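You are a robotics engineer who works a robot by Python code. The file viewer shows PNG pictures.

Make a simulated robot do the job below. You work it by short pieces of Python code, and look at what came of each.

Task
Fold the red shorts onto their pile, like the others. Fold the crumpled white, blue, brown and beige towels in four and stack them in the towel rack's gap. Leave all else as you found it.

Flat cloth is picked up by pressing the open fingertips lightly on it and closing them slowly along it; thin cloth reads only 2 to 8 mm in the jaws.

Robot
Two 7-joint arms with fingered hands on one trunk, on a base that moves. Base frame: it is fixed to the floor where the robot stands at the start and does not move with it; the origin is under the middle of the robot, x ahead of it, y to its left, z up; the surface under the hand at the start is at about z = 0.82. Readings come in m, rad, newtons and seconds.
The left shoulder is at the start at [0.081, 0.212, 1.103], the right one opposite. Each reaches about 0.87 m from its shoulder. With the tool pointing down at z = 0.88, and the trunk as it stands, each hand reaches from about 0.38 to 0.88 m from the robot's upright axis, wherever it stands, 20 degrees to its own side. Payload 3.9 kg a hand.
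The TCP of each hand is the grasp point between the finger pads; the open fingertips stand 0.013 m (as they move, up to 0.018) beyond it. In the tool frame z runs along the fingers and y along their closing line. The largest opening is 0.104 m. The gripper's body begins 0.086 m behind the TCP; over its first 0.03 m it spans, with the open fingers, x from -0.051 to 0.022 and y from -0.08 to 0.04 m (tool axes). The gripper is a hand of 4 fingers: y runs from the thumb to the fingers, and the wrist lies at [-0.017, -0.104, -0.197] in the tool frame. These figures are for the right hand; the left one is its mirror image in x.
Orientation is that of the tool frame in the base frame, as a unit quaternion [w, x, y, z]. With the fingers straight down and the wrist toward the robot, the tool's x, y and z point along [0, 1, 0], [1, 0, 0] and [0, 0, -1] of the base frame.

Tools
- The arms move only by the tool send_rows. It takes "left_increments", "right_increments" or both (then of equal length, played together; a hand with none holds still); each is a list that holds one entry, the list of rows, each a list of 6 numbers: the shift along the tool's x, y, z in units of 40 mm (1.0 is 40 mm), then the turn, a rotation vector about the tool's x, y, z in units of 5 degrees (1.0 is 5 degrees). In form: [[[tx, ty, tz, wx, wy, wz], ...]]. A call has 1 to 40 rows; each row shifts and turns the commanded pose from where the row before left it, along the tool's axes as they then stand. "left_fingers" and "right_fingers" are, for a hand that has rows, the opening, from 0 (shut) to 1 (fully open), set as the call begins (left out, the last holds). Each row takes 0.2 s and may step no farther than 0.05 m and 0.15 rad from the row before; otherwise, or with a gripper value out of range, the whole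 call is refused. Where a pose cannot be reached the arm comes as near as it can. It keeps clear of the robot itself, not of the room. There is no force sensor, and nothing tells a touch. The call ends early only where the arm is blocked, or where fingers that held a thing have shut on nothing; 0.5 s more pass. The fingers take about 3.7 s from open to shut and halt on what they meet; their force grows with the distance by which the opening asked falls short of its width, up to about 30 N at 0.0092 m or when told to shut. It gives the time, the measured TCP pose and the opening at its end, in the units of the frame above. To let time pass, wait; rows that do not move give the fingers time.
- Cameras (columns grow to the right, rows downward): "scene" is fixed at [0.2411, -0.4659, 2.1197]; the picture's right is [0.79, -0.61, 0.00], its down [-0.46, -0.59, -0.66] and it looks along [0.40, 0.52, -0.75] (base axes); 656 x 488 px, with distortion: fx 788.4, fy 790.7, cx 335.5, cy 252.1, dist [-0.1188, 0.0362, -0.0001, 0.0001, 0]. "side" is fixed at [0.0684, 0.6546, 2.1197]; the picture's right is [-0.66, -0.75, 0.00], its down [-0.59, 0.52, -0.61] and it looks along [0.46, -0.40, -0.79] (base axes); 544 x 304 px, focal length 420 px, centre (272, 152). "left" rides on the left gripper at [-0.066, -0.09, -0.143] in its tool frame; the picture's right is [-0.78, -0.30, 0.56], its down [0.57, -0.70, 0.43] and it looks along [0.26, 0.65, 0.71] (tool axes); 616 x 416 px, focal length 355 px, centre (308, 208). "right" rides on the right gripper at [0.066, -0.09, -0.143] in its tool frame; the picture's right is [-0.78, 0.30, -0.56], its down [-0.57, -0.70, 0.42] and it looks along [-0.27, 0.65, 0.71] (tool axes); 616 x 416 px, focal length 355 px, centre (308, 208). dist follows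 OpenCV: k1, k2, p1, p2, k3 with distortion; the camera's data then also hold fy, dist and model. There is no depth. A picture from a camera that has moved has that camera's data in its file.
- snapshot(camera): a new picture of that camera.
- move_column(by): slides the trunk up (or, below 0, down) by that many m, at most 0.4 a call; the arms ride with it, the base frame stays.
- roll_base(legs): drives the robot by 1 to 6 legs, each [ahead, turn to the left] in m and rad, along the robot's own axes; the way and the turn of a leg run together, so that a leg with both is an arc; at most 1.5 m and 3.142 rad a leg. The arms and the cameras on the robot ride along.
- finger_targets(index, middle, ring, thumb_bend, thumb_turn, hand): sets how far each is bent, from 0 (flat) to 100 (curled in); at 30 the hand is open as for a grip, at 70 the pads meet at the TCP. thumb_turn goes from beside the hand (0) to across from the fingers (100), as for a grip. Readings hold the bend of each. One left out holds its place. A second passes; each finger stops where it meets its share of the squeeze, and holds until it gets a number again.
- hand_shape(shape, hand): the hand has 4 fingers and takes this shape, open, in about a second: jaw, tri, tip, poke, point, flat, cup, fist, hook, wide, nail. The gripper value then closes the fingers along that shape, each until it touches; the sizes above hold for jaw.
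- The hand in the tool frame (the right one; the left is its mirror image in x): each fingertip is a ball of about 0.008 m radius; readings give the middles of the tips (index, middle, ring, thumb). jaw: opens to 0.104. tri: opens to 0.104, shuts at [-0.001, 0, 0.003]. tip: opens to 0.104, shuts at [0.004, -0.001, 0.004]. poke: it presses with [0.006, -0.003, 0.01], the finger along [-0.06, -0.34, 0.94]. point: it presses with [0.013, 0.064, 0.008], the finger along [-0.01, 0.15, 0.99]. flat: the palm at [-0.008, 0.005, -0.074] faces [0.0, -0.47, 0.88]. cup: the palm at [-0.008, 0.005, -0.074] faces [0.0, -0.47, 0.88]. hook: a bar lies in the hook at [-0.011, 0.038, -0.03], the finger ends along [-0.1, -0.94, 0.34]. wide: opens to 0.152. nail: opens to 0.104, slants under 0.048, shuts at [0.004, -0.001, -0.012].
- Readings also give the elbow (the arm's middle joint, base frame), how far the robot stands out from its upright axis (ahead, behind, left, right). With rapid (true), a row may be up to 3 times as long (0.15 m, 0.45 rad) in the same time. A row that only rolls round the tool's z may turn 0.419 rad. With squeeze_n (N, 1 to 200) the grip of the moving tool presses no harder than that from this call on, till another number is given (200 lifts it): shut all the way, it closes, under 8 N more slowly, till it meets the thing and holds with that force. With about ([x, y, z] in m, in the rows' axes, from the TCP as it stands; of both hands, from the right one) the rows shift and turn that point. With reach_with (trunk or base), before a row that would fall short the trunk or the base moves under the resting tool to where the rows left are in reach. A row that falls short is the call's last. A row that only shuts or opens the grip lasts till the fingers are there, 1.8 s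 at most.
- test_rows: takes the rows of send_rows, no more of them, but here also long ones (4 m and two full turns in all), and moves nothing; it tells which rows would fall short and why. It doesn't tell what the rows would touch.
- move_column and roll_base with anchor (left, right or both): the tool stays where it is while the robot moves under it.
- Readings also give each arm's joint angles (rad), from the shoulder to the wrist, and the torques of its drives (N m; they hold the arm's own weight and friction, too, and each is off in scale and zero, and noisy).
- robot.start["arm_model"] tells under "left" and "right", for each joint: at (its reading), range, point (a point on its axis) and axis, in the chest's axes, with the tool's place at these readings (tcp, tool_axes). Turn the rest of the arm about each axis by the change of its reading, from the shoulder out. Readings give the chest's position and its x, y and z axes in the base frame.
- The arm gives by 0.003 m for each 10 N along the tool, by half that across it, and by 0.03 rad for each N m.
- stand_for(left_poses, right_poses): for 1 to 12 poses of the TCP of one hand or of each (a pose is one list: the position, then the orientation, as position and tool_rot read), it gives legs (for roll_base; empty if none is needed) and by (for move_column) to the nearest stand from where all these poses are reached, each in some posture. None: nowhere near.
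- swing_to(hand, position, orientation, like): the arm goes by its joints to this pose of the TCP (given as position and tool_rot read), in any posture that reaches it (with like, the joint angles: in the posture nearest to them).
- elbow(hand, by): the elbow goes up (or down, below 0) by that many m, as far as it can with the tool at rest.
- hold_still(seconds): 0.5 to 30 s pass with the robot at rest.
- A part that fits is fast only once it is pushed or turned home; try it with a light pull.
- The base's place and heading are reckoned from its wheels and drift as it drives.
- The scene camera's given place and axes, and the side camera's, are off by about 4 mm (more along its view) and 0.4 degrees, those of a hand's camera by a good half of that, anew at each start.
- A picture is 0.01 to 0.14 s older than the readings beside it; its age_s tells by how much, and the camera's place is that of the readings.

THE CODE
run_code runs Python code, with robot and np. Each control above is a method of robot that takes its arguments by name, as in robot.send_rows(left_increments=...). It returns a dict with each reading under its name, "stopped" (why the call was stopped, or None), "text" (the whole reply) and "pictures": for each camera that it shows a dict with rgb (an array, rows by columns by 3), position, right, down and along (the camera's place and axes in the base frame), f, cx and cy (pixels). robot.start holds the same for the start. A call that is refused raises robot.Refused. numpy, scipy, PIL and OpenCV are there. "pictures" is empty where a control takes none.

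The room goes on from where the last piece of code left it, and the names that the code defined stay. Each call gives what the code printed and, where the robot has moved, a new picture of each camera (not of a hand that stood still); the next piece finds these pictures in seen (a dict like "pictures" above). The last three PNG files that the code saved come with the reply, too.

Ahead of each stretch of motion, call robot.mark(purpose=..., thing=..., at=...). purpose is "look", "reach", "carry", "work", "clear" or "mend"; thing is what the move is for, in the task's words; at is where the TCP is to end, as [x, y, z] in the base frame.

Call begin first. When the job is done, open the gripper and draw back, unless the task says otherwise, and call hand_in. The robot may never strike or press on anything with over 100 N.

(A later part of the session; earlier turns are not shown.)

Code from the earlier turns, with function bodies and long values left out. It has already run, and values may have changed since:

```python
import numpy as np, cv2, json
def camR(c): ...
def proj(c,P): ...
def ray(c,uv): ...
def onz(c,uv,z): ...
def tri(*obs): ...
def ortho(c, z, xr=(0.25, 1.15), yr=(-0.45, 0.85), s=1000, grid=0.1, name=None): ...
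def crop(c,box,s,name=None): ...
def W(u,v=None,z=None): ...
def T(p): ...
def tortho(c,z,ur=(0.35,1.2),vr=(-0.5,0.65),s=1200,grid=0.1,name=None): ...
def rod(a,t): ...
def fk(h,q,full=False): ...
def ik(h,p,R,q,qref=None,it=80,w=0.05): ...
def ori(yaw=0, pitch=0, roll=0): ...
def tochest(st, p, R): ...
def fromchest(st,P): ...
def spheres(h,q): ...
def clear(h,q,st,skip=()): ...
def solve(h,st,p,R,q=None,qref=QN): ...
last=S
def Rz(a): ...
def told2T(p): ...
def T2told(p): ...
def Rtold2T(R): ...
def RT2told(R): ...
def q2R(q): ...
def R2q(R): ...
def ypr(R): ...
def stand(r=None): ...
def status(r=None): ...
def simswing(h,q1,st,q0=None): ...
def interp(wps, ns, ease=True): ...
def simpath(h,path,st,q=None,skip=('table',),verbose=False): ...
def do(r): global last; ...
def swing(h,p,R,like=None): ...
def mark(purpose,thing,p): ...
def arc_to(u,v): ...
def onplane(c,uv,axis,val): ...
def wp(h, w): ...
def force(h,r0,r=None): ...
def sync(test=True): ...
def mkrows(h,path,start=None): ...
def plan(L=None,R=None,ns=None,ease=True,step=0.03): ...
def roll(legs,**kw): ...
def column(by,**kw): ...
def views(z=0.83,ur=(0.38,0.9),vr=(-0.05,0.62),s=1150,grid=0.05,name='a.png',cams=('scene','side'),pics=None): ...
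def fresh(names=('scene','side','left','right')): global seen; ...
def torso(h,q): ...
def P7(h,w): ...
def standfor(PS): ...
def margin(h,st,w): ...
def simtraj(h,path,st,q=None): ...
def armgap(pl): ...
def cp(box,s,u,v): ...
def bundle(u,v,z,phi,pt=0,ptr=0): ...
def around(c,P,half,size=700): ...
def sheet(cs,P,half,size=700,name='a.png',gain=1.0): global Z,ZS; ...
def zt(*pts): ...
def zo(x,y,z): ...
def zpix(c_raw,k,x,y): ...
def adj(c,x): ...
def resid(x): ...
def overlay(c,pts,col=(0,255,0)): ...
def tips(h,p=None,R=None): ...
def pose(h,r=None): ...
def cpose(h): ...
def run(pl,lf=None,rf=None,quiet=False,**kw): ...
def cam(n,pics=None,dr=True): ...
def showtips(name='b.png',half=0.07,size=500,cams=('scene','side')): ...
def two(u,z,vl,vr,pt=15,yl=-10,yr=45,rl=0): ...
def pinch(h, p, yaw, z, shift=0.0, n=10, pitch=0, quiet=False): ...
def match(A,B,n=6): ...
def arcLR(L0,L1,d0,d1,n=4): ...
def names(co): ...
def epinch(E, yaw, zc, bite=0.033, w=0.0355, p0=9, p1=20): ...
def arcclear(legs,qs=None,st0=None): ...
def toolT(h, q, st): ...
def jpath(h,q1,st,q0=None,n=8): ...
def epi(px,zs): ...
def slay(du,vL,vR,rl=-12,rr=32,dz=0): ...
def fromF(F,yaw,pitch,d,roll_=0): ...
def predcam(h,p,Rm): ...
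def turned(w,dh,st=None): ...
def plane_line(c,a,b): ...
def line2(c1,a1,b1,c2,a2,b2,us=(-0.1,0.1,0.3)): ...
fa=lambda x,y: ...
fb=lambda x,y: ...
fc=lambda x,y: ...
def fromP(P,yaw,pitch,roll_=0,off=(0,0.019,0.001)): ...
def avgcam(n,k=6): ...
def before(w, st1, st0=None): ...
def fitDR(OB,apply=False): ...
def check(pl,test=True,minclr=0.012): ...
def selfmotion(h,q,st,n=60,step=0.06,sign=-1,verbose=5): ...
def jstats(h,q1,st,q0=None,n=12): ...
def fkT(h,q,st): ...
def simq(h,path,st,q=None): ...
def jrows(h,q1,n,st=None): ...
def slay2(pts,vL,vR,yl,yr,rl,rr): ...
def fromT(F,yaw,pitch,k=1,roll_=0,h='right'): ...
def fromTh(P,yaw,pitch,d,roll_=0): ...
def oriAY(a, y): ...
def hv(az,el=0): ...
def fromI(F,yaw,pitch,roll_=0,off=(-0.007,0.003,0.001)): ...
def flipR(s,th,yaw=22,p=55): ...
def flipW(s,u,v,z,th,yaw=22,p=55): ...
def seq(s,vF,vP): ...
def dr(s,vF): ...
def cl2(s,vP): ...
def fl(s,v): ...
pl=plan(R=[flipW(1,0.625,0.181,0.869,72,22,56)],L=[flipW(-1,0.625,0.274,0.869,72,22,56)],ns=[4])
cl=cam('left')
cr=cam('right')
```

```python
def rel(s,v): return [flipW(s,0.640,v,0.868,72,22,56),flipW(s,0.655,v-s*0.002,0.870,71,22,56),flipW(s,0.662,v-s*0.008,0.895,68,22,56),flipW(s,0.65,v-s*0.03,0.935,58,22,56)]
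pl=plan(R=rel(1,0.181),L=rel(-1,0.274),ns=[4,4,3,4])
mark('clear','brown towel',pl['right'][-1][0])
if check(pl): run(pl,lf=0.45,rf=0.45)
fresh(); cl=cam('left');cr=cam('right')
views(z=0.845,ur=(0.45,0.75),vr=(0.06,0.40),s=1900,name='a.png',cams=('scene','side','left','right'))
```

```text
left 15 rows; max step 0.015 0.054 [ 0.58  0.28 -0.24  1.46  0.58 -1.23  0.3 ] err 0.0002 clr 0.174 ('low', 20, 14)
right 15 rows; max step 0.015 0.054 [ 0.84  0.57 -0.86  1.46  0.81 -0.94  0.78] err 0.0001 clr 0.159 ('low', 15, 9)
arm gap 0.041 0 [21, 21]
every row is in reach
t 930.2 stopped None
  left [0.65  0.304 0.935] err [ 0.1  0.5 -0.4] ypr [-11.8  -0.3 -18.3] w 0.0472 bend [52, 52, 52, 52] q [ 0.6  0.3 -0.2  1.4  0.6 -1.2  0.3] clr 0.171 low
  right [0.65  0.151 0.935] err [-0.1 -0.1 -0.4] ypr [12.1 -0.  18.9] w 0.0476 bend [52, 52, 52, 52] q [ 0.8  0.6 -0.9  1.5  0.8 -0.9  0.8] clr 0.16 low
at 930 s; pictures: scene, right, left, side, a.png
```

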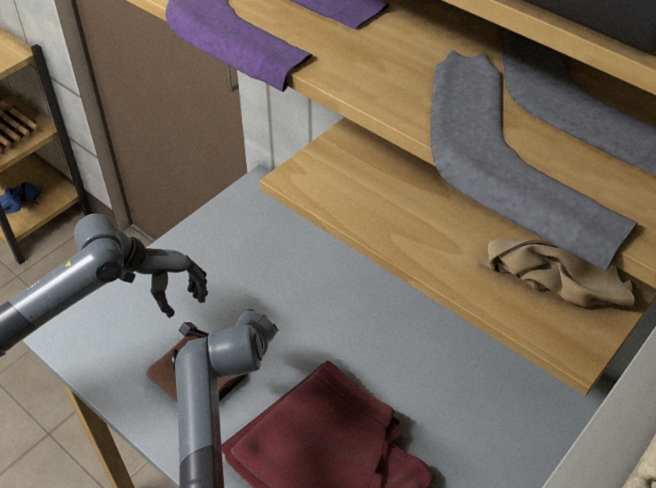

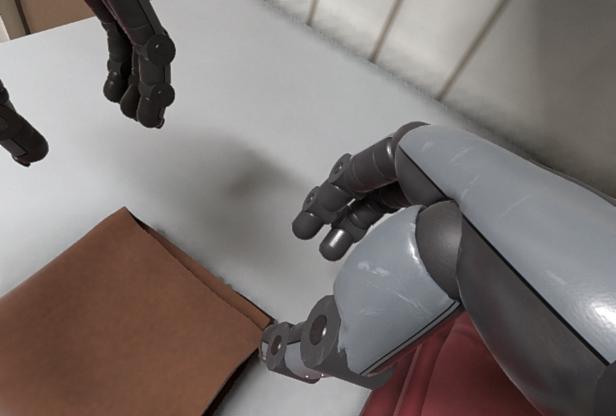

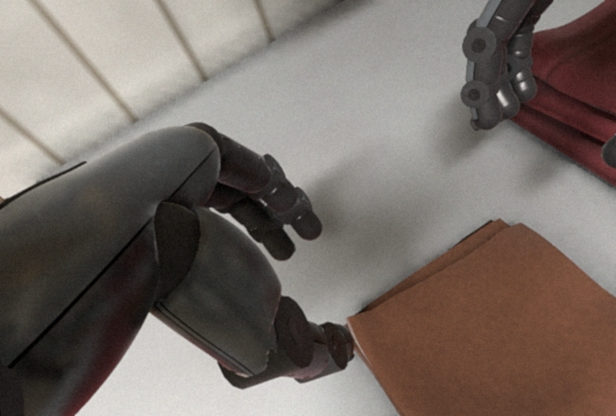

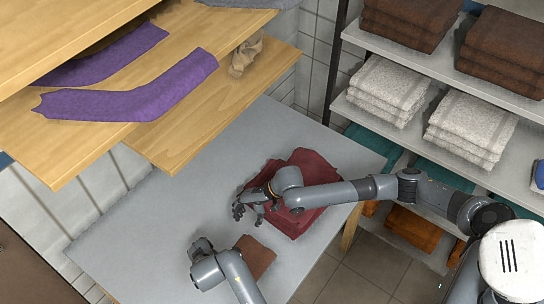

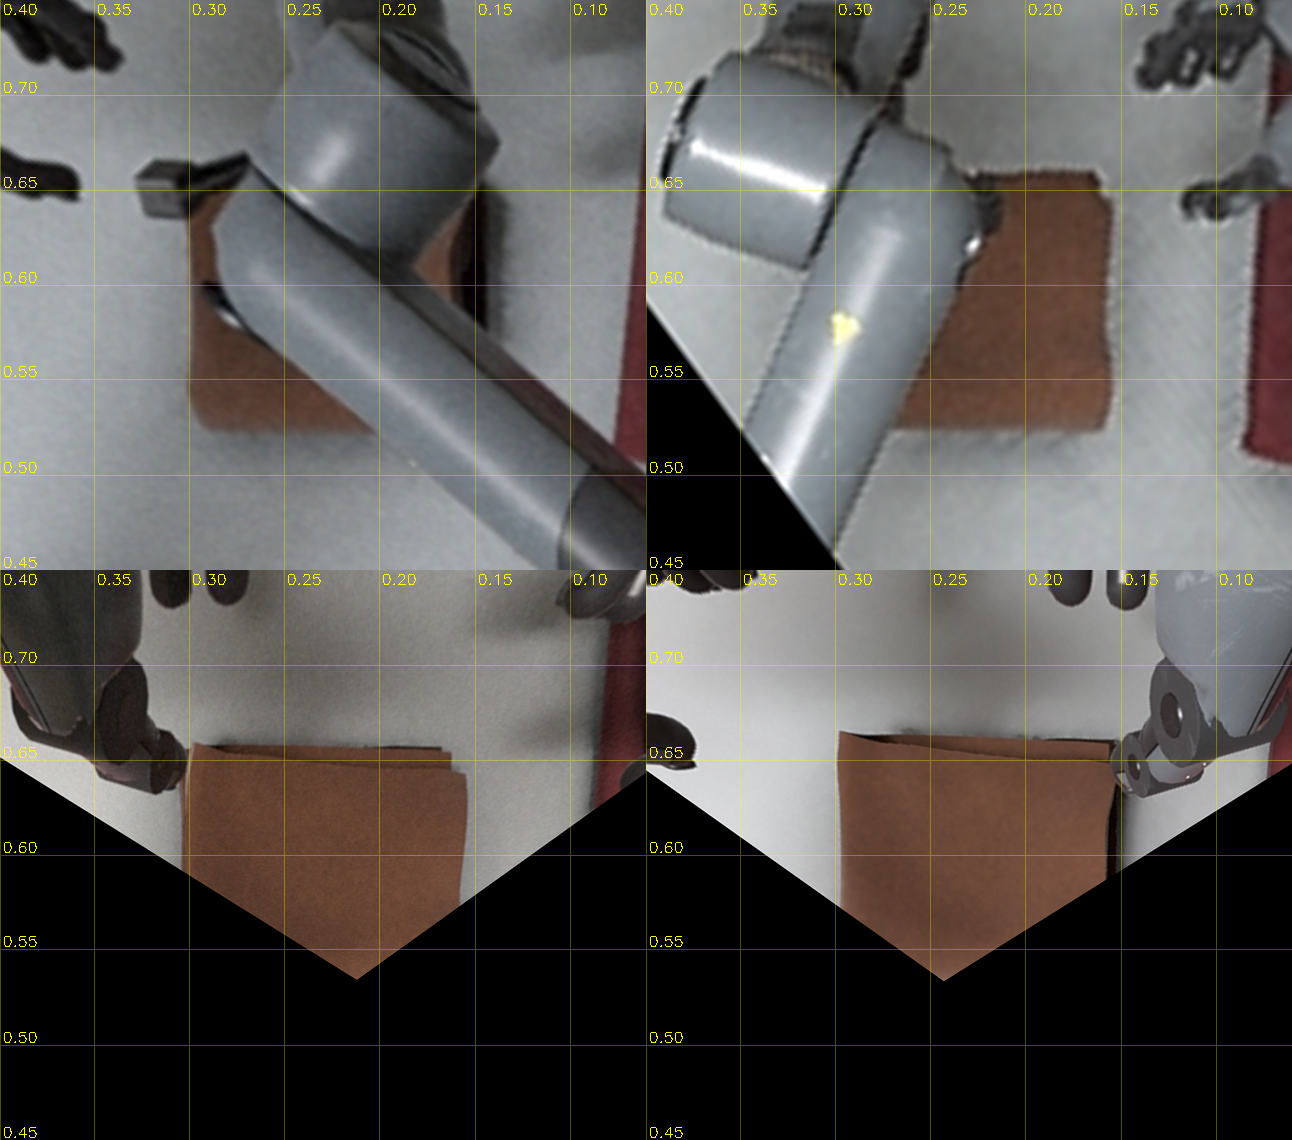

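```python
mark('reach','brown towel',(0.511,0.23,0.845))
vF=0.232
pl=plan(R=[fromF((0.61,0.195,0.925),5,0,0.11,8),fromF((0.568,vF,0.875),0,0,0.11),fromF((0.566,vF,0.842),0,0,0.11)],L=[(0.59,0.36,1.0,-20,8,-10),(0.52,0.385,1.08,-32,17,-2),(0.505,0.385,1.10,-36,20,0)],ns=[6,6,3])
if check(pl): run(pl,rf=0.94,lf=0.3)
print(tips('right').round(3))
fresh(); cr=cam('right')
views(z=0.845,ur=(0.38,0.72),vr=(0.06,0.40),s=1900,name='a.png',cams=('scene','side'))
```

```text
left 15 rows; max step 0.021 0.050 [ 0.21  0.52  0.07  2.33  0.88 -1.43 -0.06] err 0.0001 clr 0.175 ('low', 20, 0)
right 15 rows; max step 0.020 0.043 [ 0.72  0.38 -1.21  1.64  0.16 -1.36  1.38] err 0.0002 clr 0.17 ('low', 18, 0)
arm gap 0.09 6 [21, 21]
every row is in reach
t 933.8 stopped None
  left [0.505 0.385 1.1  ] err [-0.2  0.   0.1] ypr [-35.9  19.8  -0.1] w 0.0331 bend [58, 58, 58, 57] q [ 0.2  0.5  0.1  2.3  0.9 -1.4 -0.1] clr 0.302 low
  right [0.51  0.232 0.847] err [-0.8 -0.   0.7] ypr [ 0.   0.2 -0.1] w 0.0948 bend [34, 32, 33, 34] q [ 0.7  0.4 -1.2  1.6  0.2 -1.4  1.4] clr 0.328 low
[[0.563 0.244 0.842]
 [0.567 0.221 0.843]
 [0.566 0.198 0.846]
 [0.453 0.233 0.844]]
at 934 s; pictures: scene, right, left, side, a.png
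```

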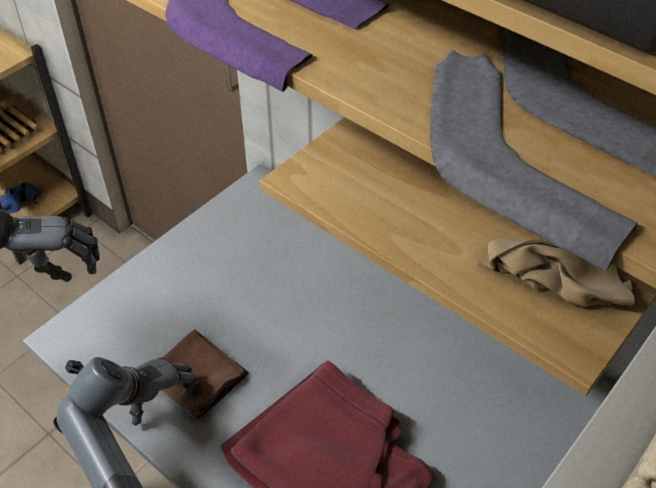

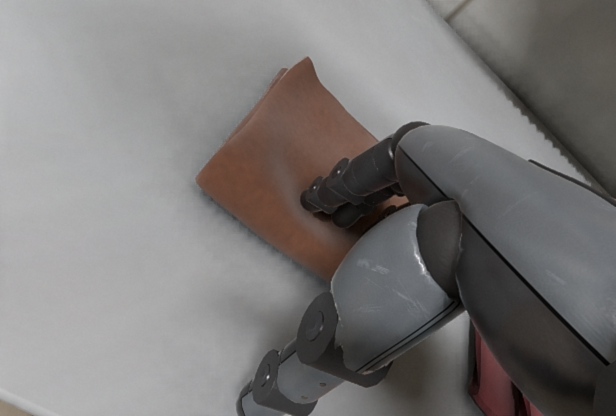

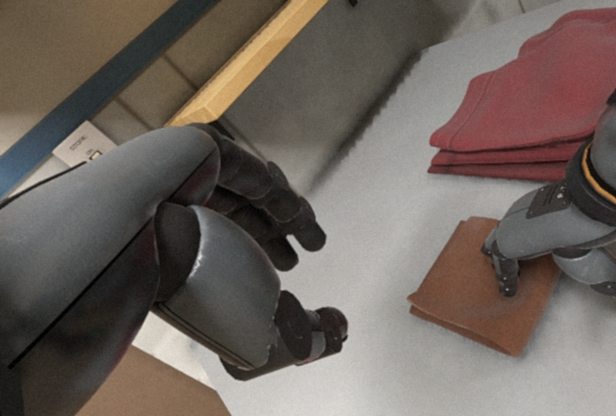

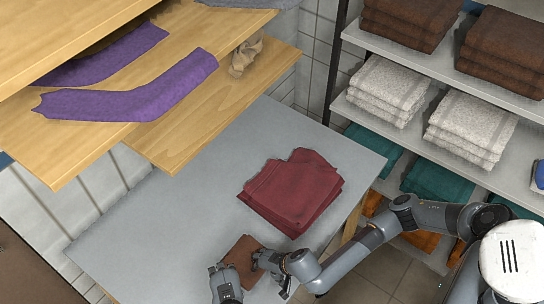

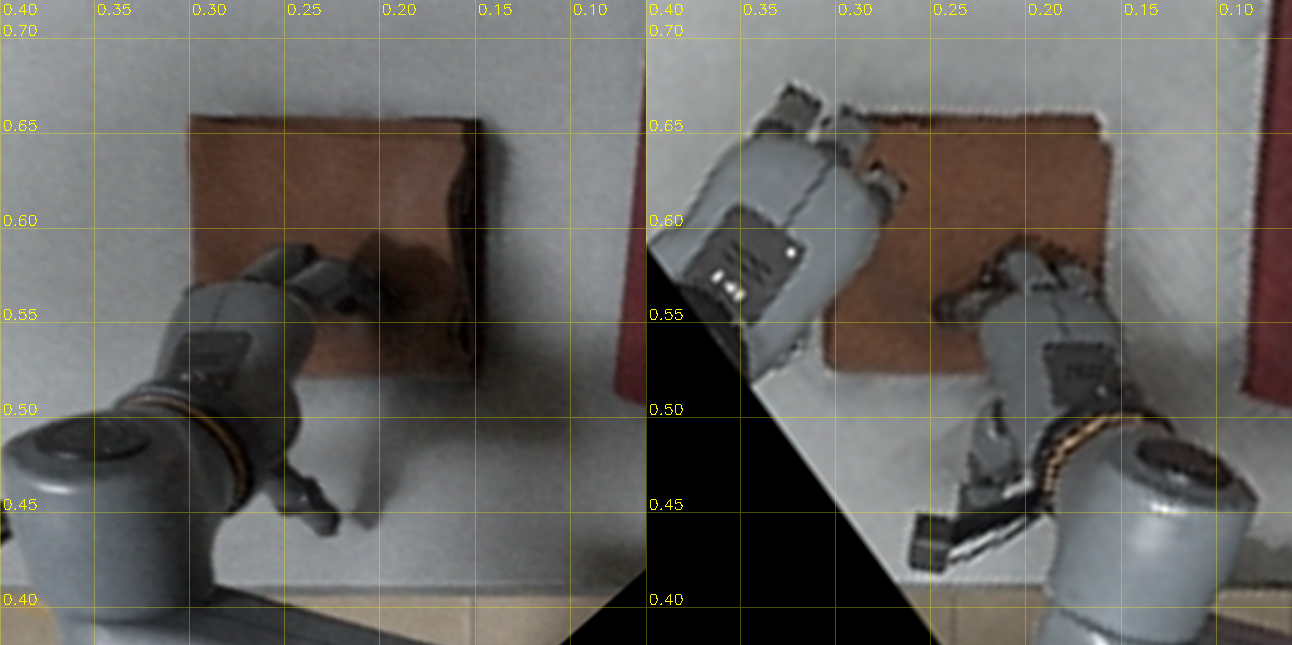

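```python
pl=plan(R=[fromF((u,vF,0.8402),0,p,0.11) for u,p in [(0.562,0),(0.505,3),(0.47,26),(0.44,48),(0.419,55)]],ns=[1,6,5,5,4])
mark('work','brown towel',pl['right'][-1][0])
if check(pl): run(pl)
print(tips('right').round(3))
fresh(); cr=cam('right')
views(z=0.845,ur=(0.32,0.66),vr=(0.06,0.40),s=1900,name='a.png',cams=('scene','side'))
```

```text
right 21 rows; max step 0.011 0.101 [ 0.46  0.3  -1.76  1.32 -1.11 -1.63  2.18] err 0.0002 clr 0.324 ('rack1', 5, 10)
arm gap 0.16 0 [22, 21]
every row is in reach
t 938.5 stopped None
  right [0.383 0.233 0.799] err [-1.2  0.5  2. ] ypr [-0.3 55.3  0.2] w 0.0944 bend [37, 33, 32, 33] q [ 0.5  0.3 -1.8  1.3 -1.1 -1.6  2.2] clr 0.352 rack1
[[0.416 0.243 0.837]
 [0.418 0.222 0.843]
 [0.415 0.198 0.846]
 [0.353 0.234 0.751]]
at 938 s; pictures: scene, right, side, a.png
```

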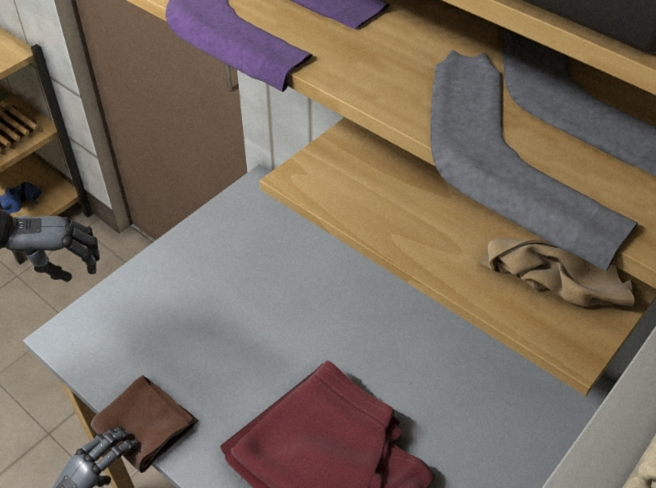

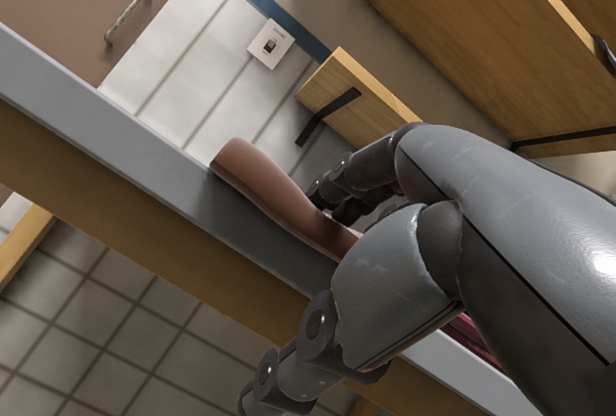

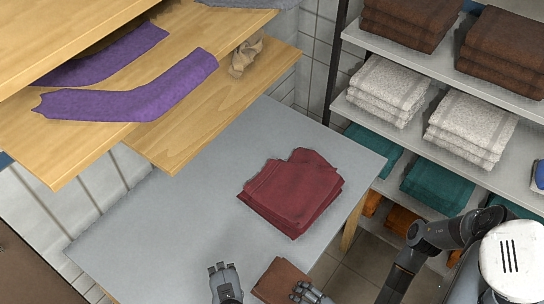

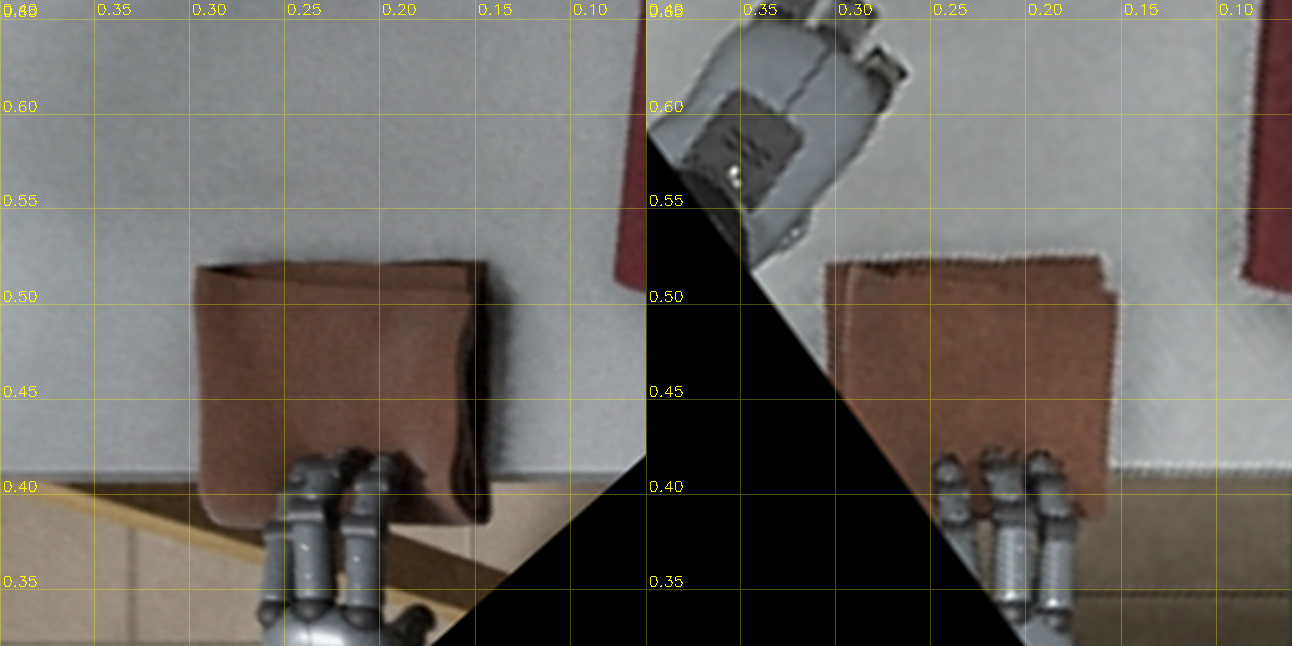

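```python
vP=0.231
pl=plan(R=[fromTh((u,vP,z),0,p,d) for u,z,p,d in [(0.373,0.773,56,0.097),(0.395,0.795,58,0.074),(0.400,0.822,57,0.046),(0.405,0.843,56,0.02),(0.405,0.843,56,0.02)]],ns=[3,4,5,5,2],ease=False)
mark('reach','brown towel',pl['right'][-1][0])
if check(pl): run(pl,rf=0)
print(last['right_fingertips'])
fresh(); cr=cam('right'); cl=cam('left')
sheet([cr,cam('scene')],(0.42,0.228,0.85),0.10,size=750,gain=1.5)
```

```text
right 19 rows; max step 0.008 0.012 [ 0.54  0.38 -1.71  1.5  -1.08 -1.63  2.07] err 0.0001 clr 0.339 ('rack1', 5, 14)
arm gap 0.236 16 [5, 21]
every row is in reach
t 942.8 stopped None
  right [0.409 0.231 0.852] err [-0.   0.2 -0.2] ypr [ 0.2 55.8 -0.3] w 0.0281 bend [39, 70, 65, 63] q [ 0.5  0.4 -1.7  1.5 -1.1 -1.6  2.1] clr 0.339 rack1
[[0.0116, 0.046, 0.0057], [-0.0112, 0.0041, 0.0058], [-0.0303, 0.0138, 0.0007], [-0.0008, -0.0156, 0.0018]]
at 943 s; pictures: scene, right, side, a.png
```

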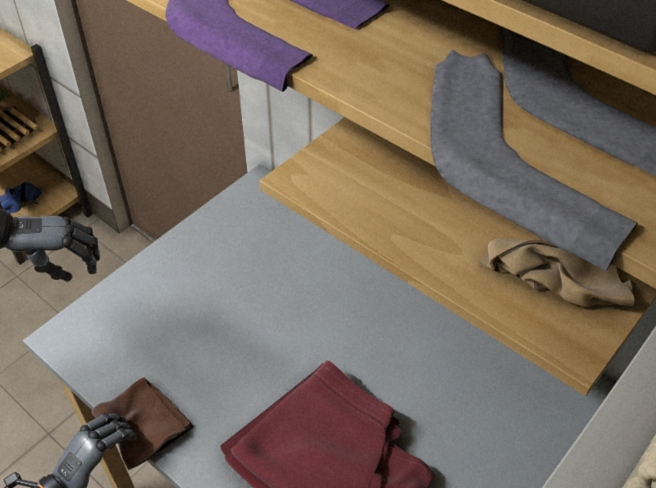

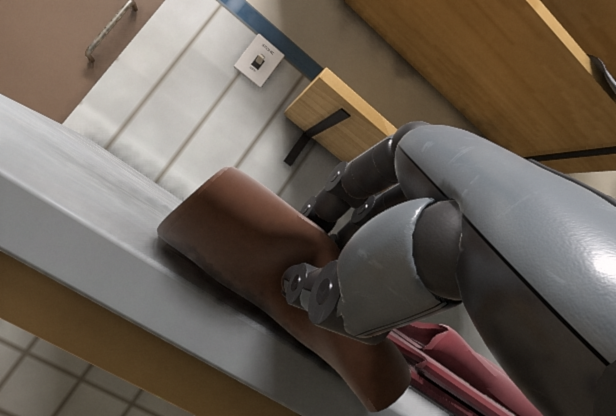

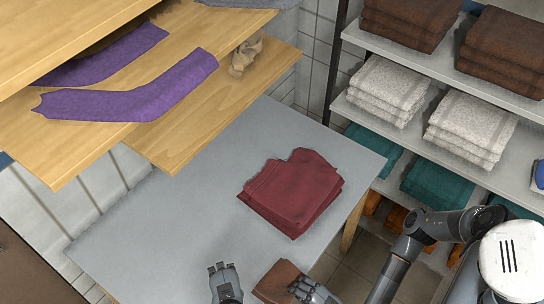

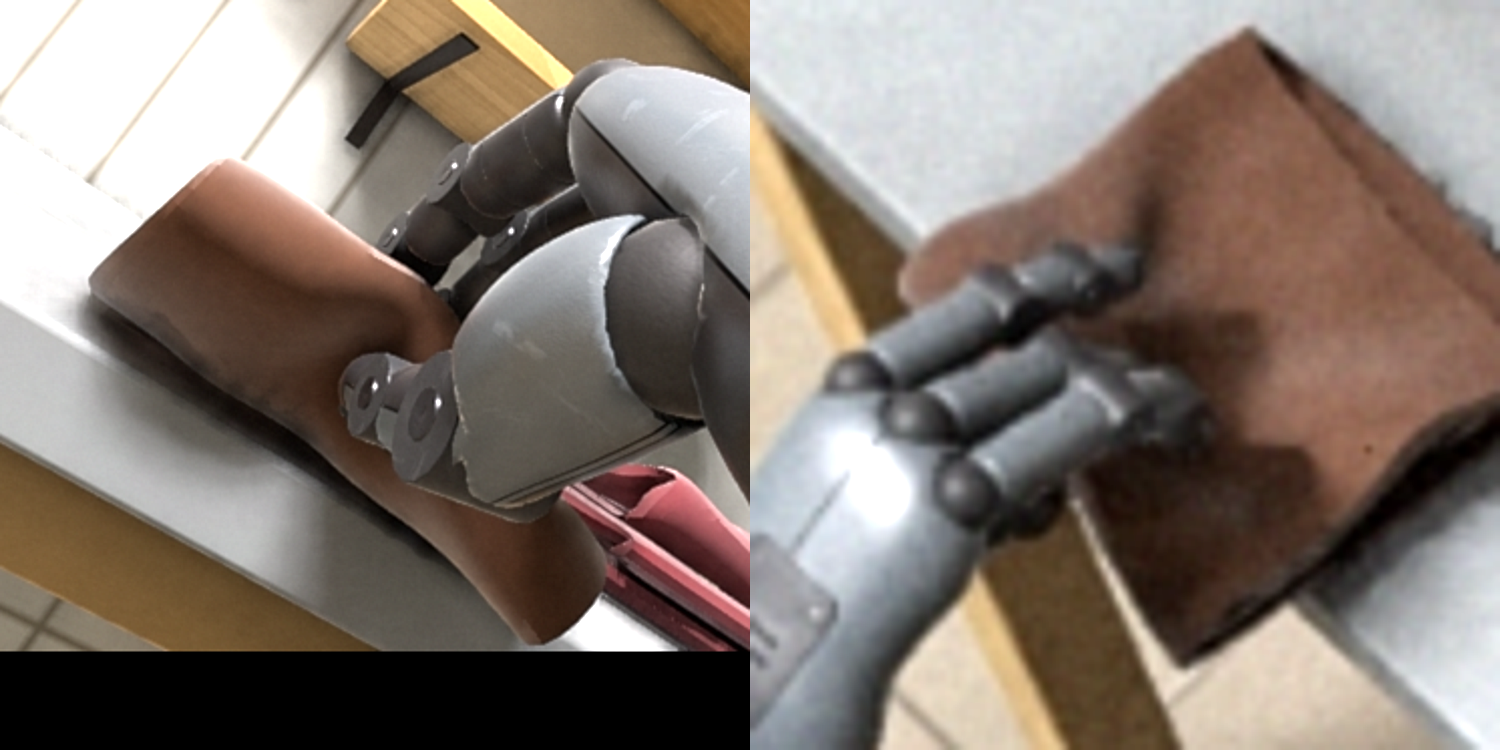

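```python
r=do(robot.finger_targets(index=72,hand='right'))
print(last['right_bend'],last['right_fingertips'],last['right_width'])
fresh(); cr=cam('right'); cl=cam('left')
sheet([cr,avgcam('scene',3)],(0.42,0.228,0.85),0.10,size=750,gain=1.5)
```

```text
[58.0, 63.0, 69.0, 72.0, 100.0] [[0.0091, 0.021, 0.0063], [-0.0108, 0.012, 0.0088], [-0.0294, 0.0094, 0.0004], [0.002, -0.0016, 0.0011]] 0.0094
at 945 s; pictures: scene, right, side, a.png
```

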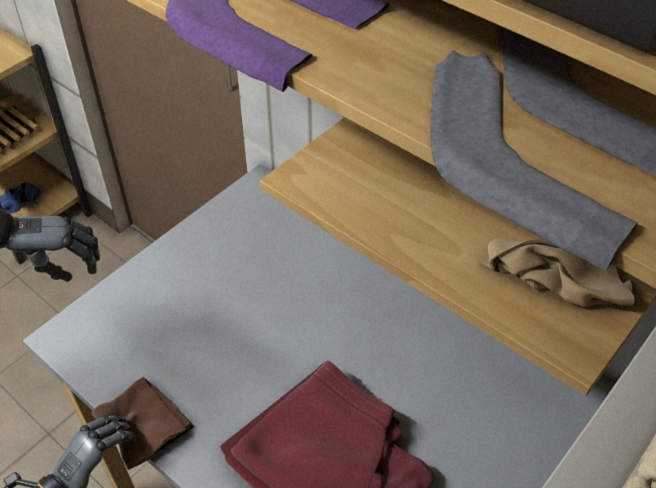

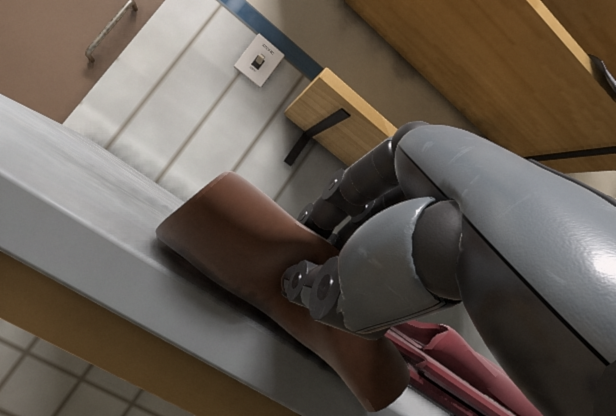

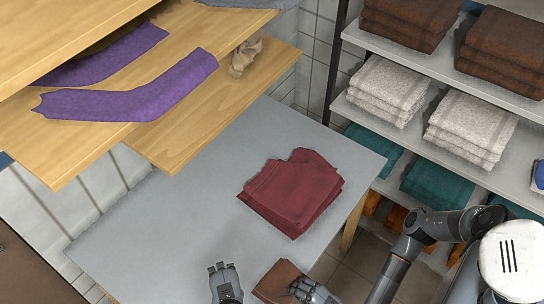

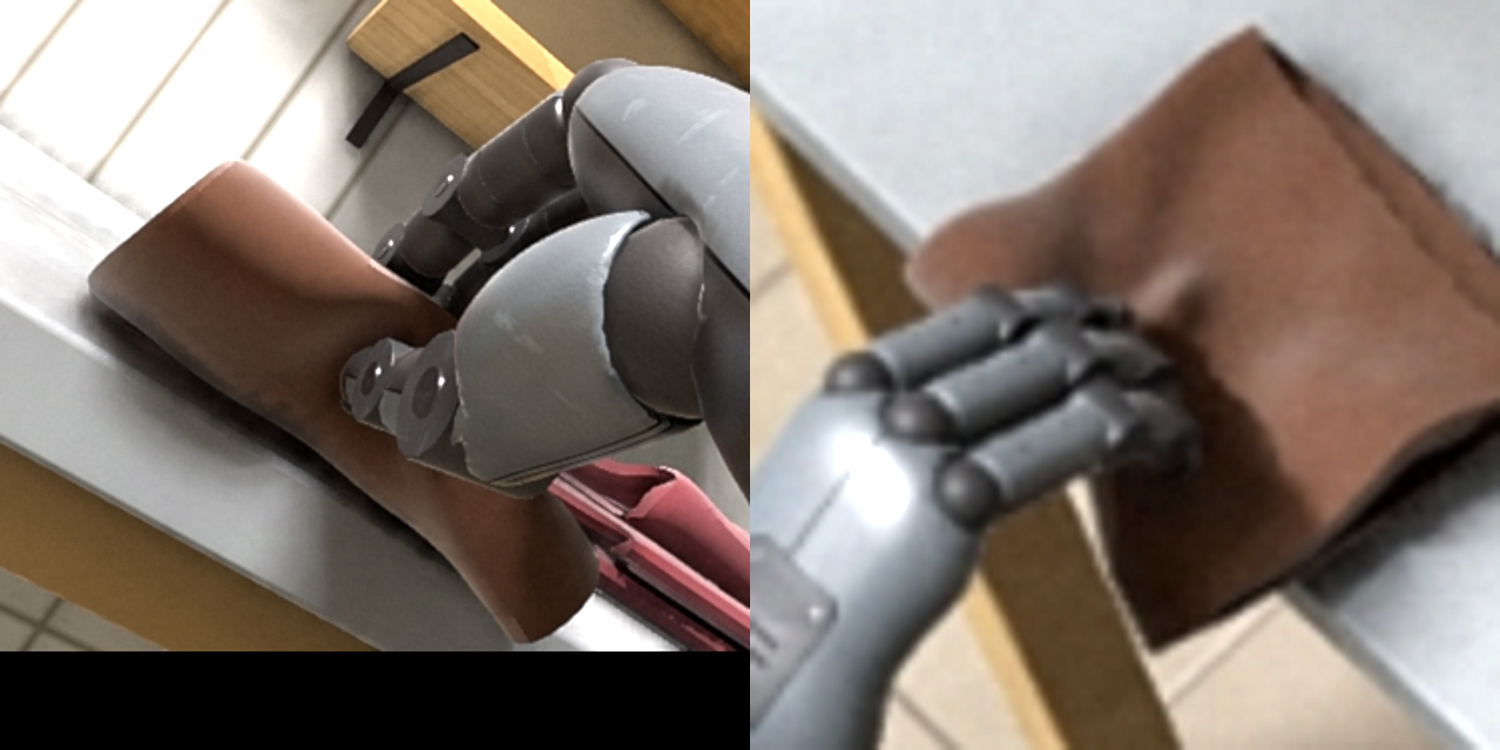

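```python
mark('carry','brown towel',(0.475,0.15,1.03))
pl=plan(R=[(0.425,0.229,0.885,0,56,0),(0.452,0.215,0.94,0,56,0),(0.468,0.17,1.0,0,56,0)],ns=[3,4,4])
if check(pl): run(pl)
print(last['right_bend'],last['right_fingertips'],last['right_width'])
fresh(); cr=cam('right'); cl=cam('left')
sheet([cr,cl,avgcam('scene',3),avgcam('side',3)],(0.50,0.17,0.97),0.13,size=700,gain=1.5)
```

```text
right 11 rows; max step 0.024 0.000 [ 0.68  0.72 -1.52  2.01 -0.92 -1.55  1.84] err 0.0001 clr 0.263 ('rack2', 5, 10)
arm gap 0.205 8 [20, 20]
every row is in reach
t 947.7 stopped None
  right [0.468 0.17  1.001] err [-0.4  0.4  0.6] ypr [ 0.2 55.8 -0.3] w 0.009 bend [58, 63, 69, 72] q [ 0.7  0.7 -1.5  2.  -0.9 -1.6  1.8] clr 0.262 rack2
[58.0, 63.0, 69.0, 72.0, 100.0] [[0.0091, 0.021, 0.0063], [-0.0108, 0.012, 0.0088], [-0.0294, 0.0094, 0.0004], [0.002, -0.0016, 0.0011]] 0.009
at 949 s; pictures: scene, right, side, a.png
```

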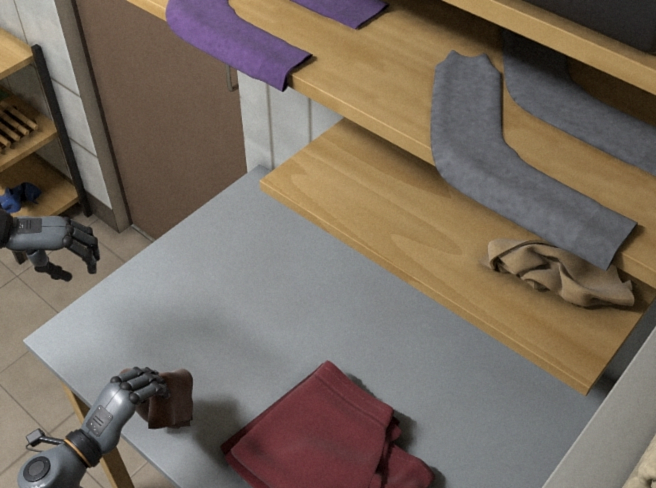

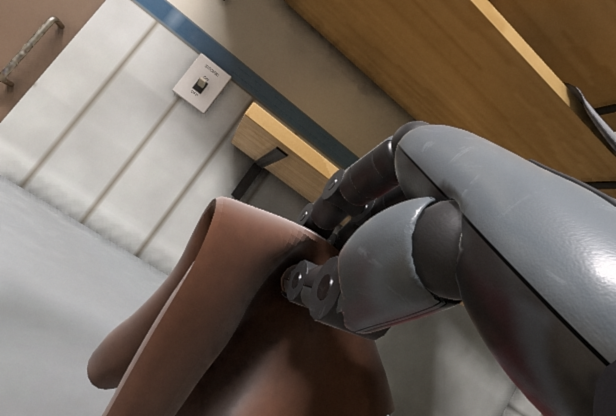

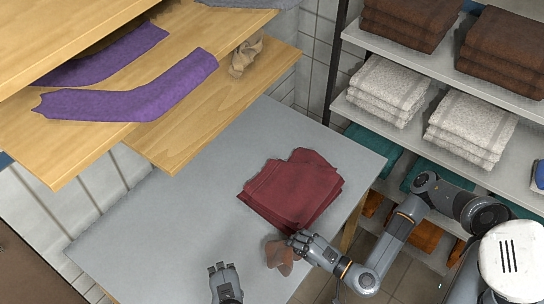

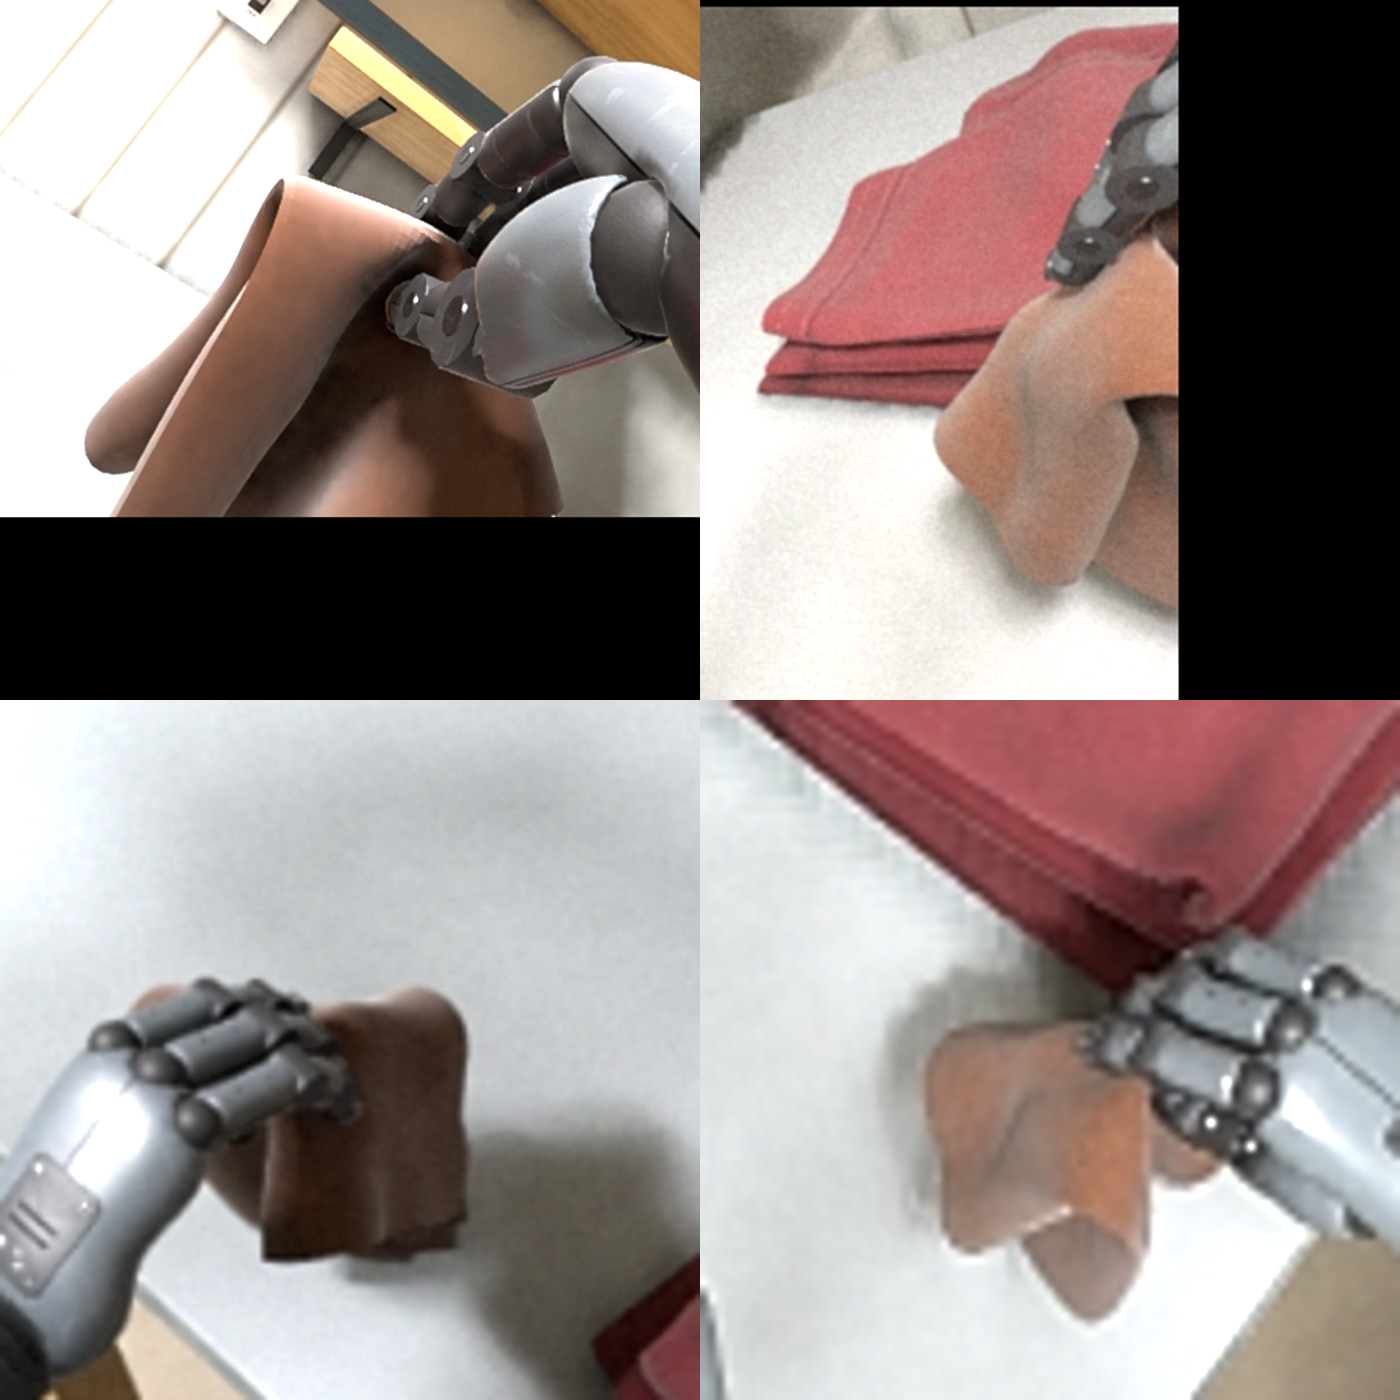

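```python
cs=avgcam('scene',10);cd=avgcam('side',10);cl=avgcam('left',4);cr=avgcam('right',4)
sheet([cr,cl,cs,cd],(0.485,0.17,0.955),0.11,size=750,gain=1.7)
```

```text
at 949 s; pictures: a.png
```

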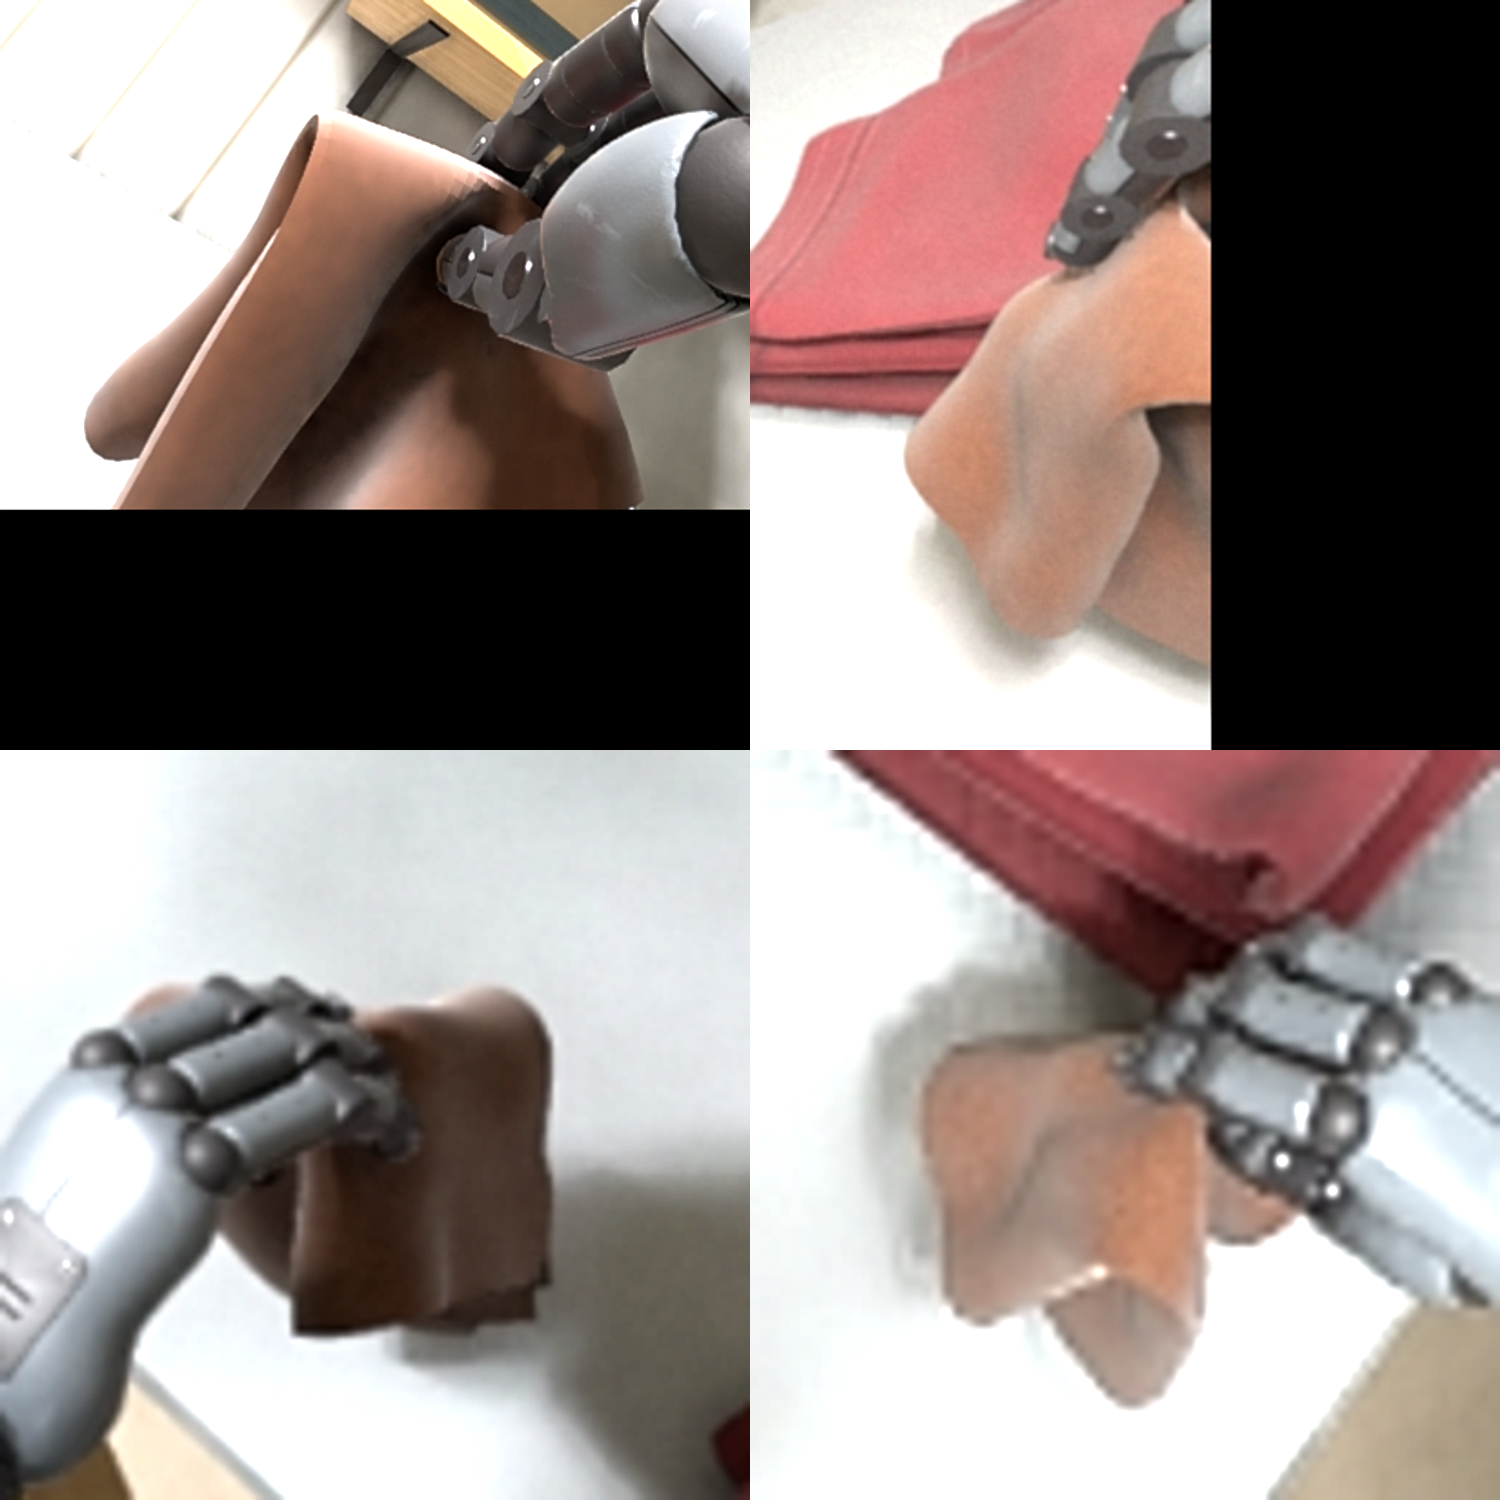

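```python
print('top ridge end',zt((908,455),(925,1110),(530,1005)))
print('top left low',zt((105,455),(1045,632),(975,1320)))
print('crease left?',zt((318,115),(1200,1315)), zt((318,115),(1100,1272)),zt((318,115),(1150,410)))
for z in (0.89,0.91,0.93,0.95,0.97):
    print(z,'bottom left low (side)',zo(1135,1405,z),'r crease (scene)',zo(295,1333,z),'r top corner',zo(550,1285,z),zo(535,1318,z),'side lobe2',zo(1240,1240,z))
print('shadow scene',zo(420,1345,0.822))
```

```text
top ridge end (array([0.551, 0.186, 0.93 ]), array([0.004, 0.006, 0.003]))
top left low (array([0.506, 0.221, 0.891]), array([0.002, 0.001, 0.002]))
crease left? (array([0.428, 0.227, 1.008]), array([0.004, 0.004])) (array([0.458, 0.229, 1.008]), array([0., 0.])) (array([0.452, 0.23 , 1.008]), array([0., 0.]))
0.89 bottom left low (side) [0.452 0.215 0.89 ] r crease (scene) [0.44  0.176 0.89 ] r top corner [0.503 0.129 0.89 ] [0.492 0.125 0.89 ] side lobe2 [0.456 0.153 0.89 ]
0.91 bottom left low (side) [0.448 0.221 0.91 ] r crease (scene) [0.435 0.165 0.91 ] r top corner [0.497 0.119 0.91 ] [0.486 0.114 0.91 ] side lobe2 [0.452 0.161 0.91 ]
0.93 bottom left low (side) [0.444 0.228 0.93 ] r crease (scene) [0.43  0.153 0.93 ] r top corner [0.491 0.109 0.93 ] [0.48  0.104 0.93 ] side lobe2 [0.448 0.169 0.93 ]
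0.95 bottom left low (side) [0.44  0.235 0.95 ] r crease (scene) [0.425 0.142 0.95 ] r top corner [0.485 0.098 0.95 ] [0.474 0.094 0.95 ] side lobe2 [0.444 0.176 0.95 ]
0.97 bottom left low (side) [0.436 0.241 0.97 ] r crease (scene) [0.42  0.131 0.97 ] r top corner [0.479 0.088 0.97 ] [0.469 0.084 0.97 ] side lobe2 [0.44  0.184 0.97 ]
shadow scene [0.481 0.18  0.822]
at 949 s; pictures: none, as the robot has not moved
```

```python
mark('mend','brown towel',(0.407,0.225,0.85))
pl=plan(R=[(0.535,0.215,0.975,0,56,0),(0.545,0.225,0.938,0,56,0),(0.51,0.226,0.912,0,56,0),(0.465,0.226,0.885,0,56,0),(0.428,0.226,0.863,0,56,0),(0.408,0.226,0.851,0,56,0)],ns=[5,3,4,4,4,3])
if check(pl): run(pl)
print(last['right_bend'],last['right_fingertips'],last['right_width'])
fresh(); cr=cam('right'); cl=cam('left')
sheet([cr,cl,avgcam('scene',3),avgcam('side',3)],(0.45,0.225,0.84),0.11,size=700,gain=1.5)
```

```text
right 23 rows; max step 0.021 0.000 [ 0.55  0.39 -1.72  1.51 -1.07 -1.64  2.08] err 0.0002 clr 0.27 ('rack2', 5, 0)
arm gap 0.169 4 [20, 20]
every row is in reach
t 954.0 stopped None
  right [0.407 0.226 0.851] err [-0.9 -0.  -0.5] ypr [ 0.3 56.  -0.2] w 0.009 bend [58, 63, 69, 72] q [ 0.5  0.4 -1.7  1.5 -1.1 -1.6  2.1] clr 0.335 rack1
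[58.0, 63.0, 69.0, 72.0, 100.0] [[0.0091, 0.021, 0.0063], [-0.0108, 0.012, 0.0088], [-0.0294, 0.0094, 0.0004], [0.002, -0.0016, 0.0011]] 0.009
at 954 s; pictures: scene, right, side, a.png
```

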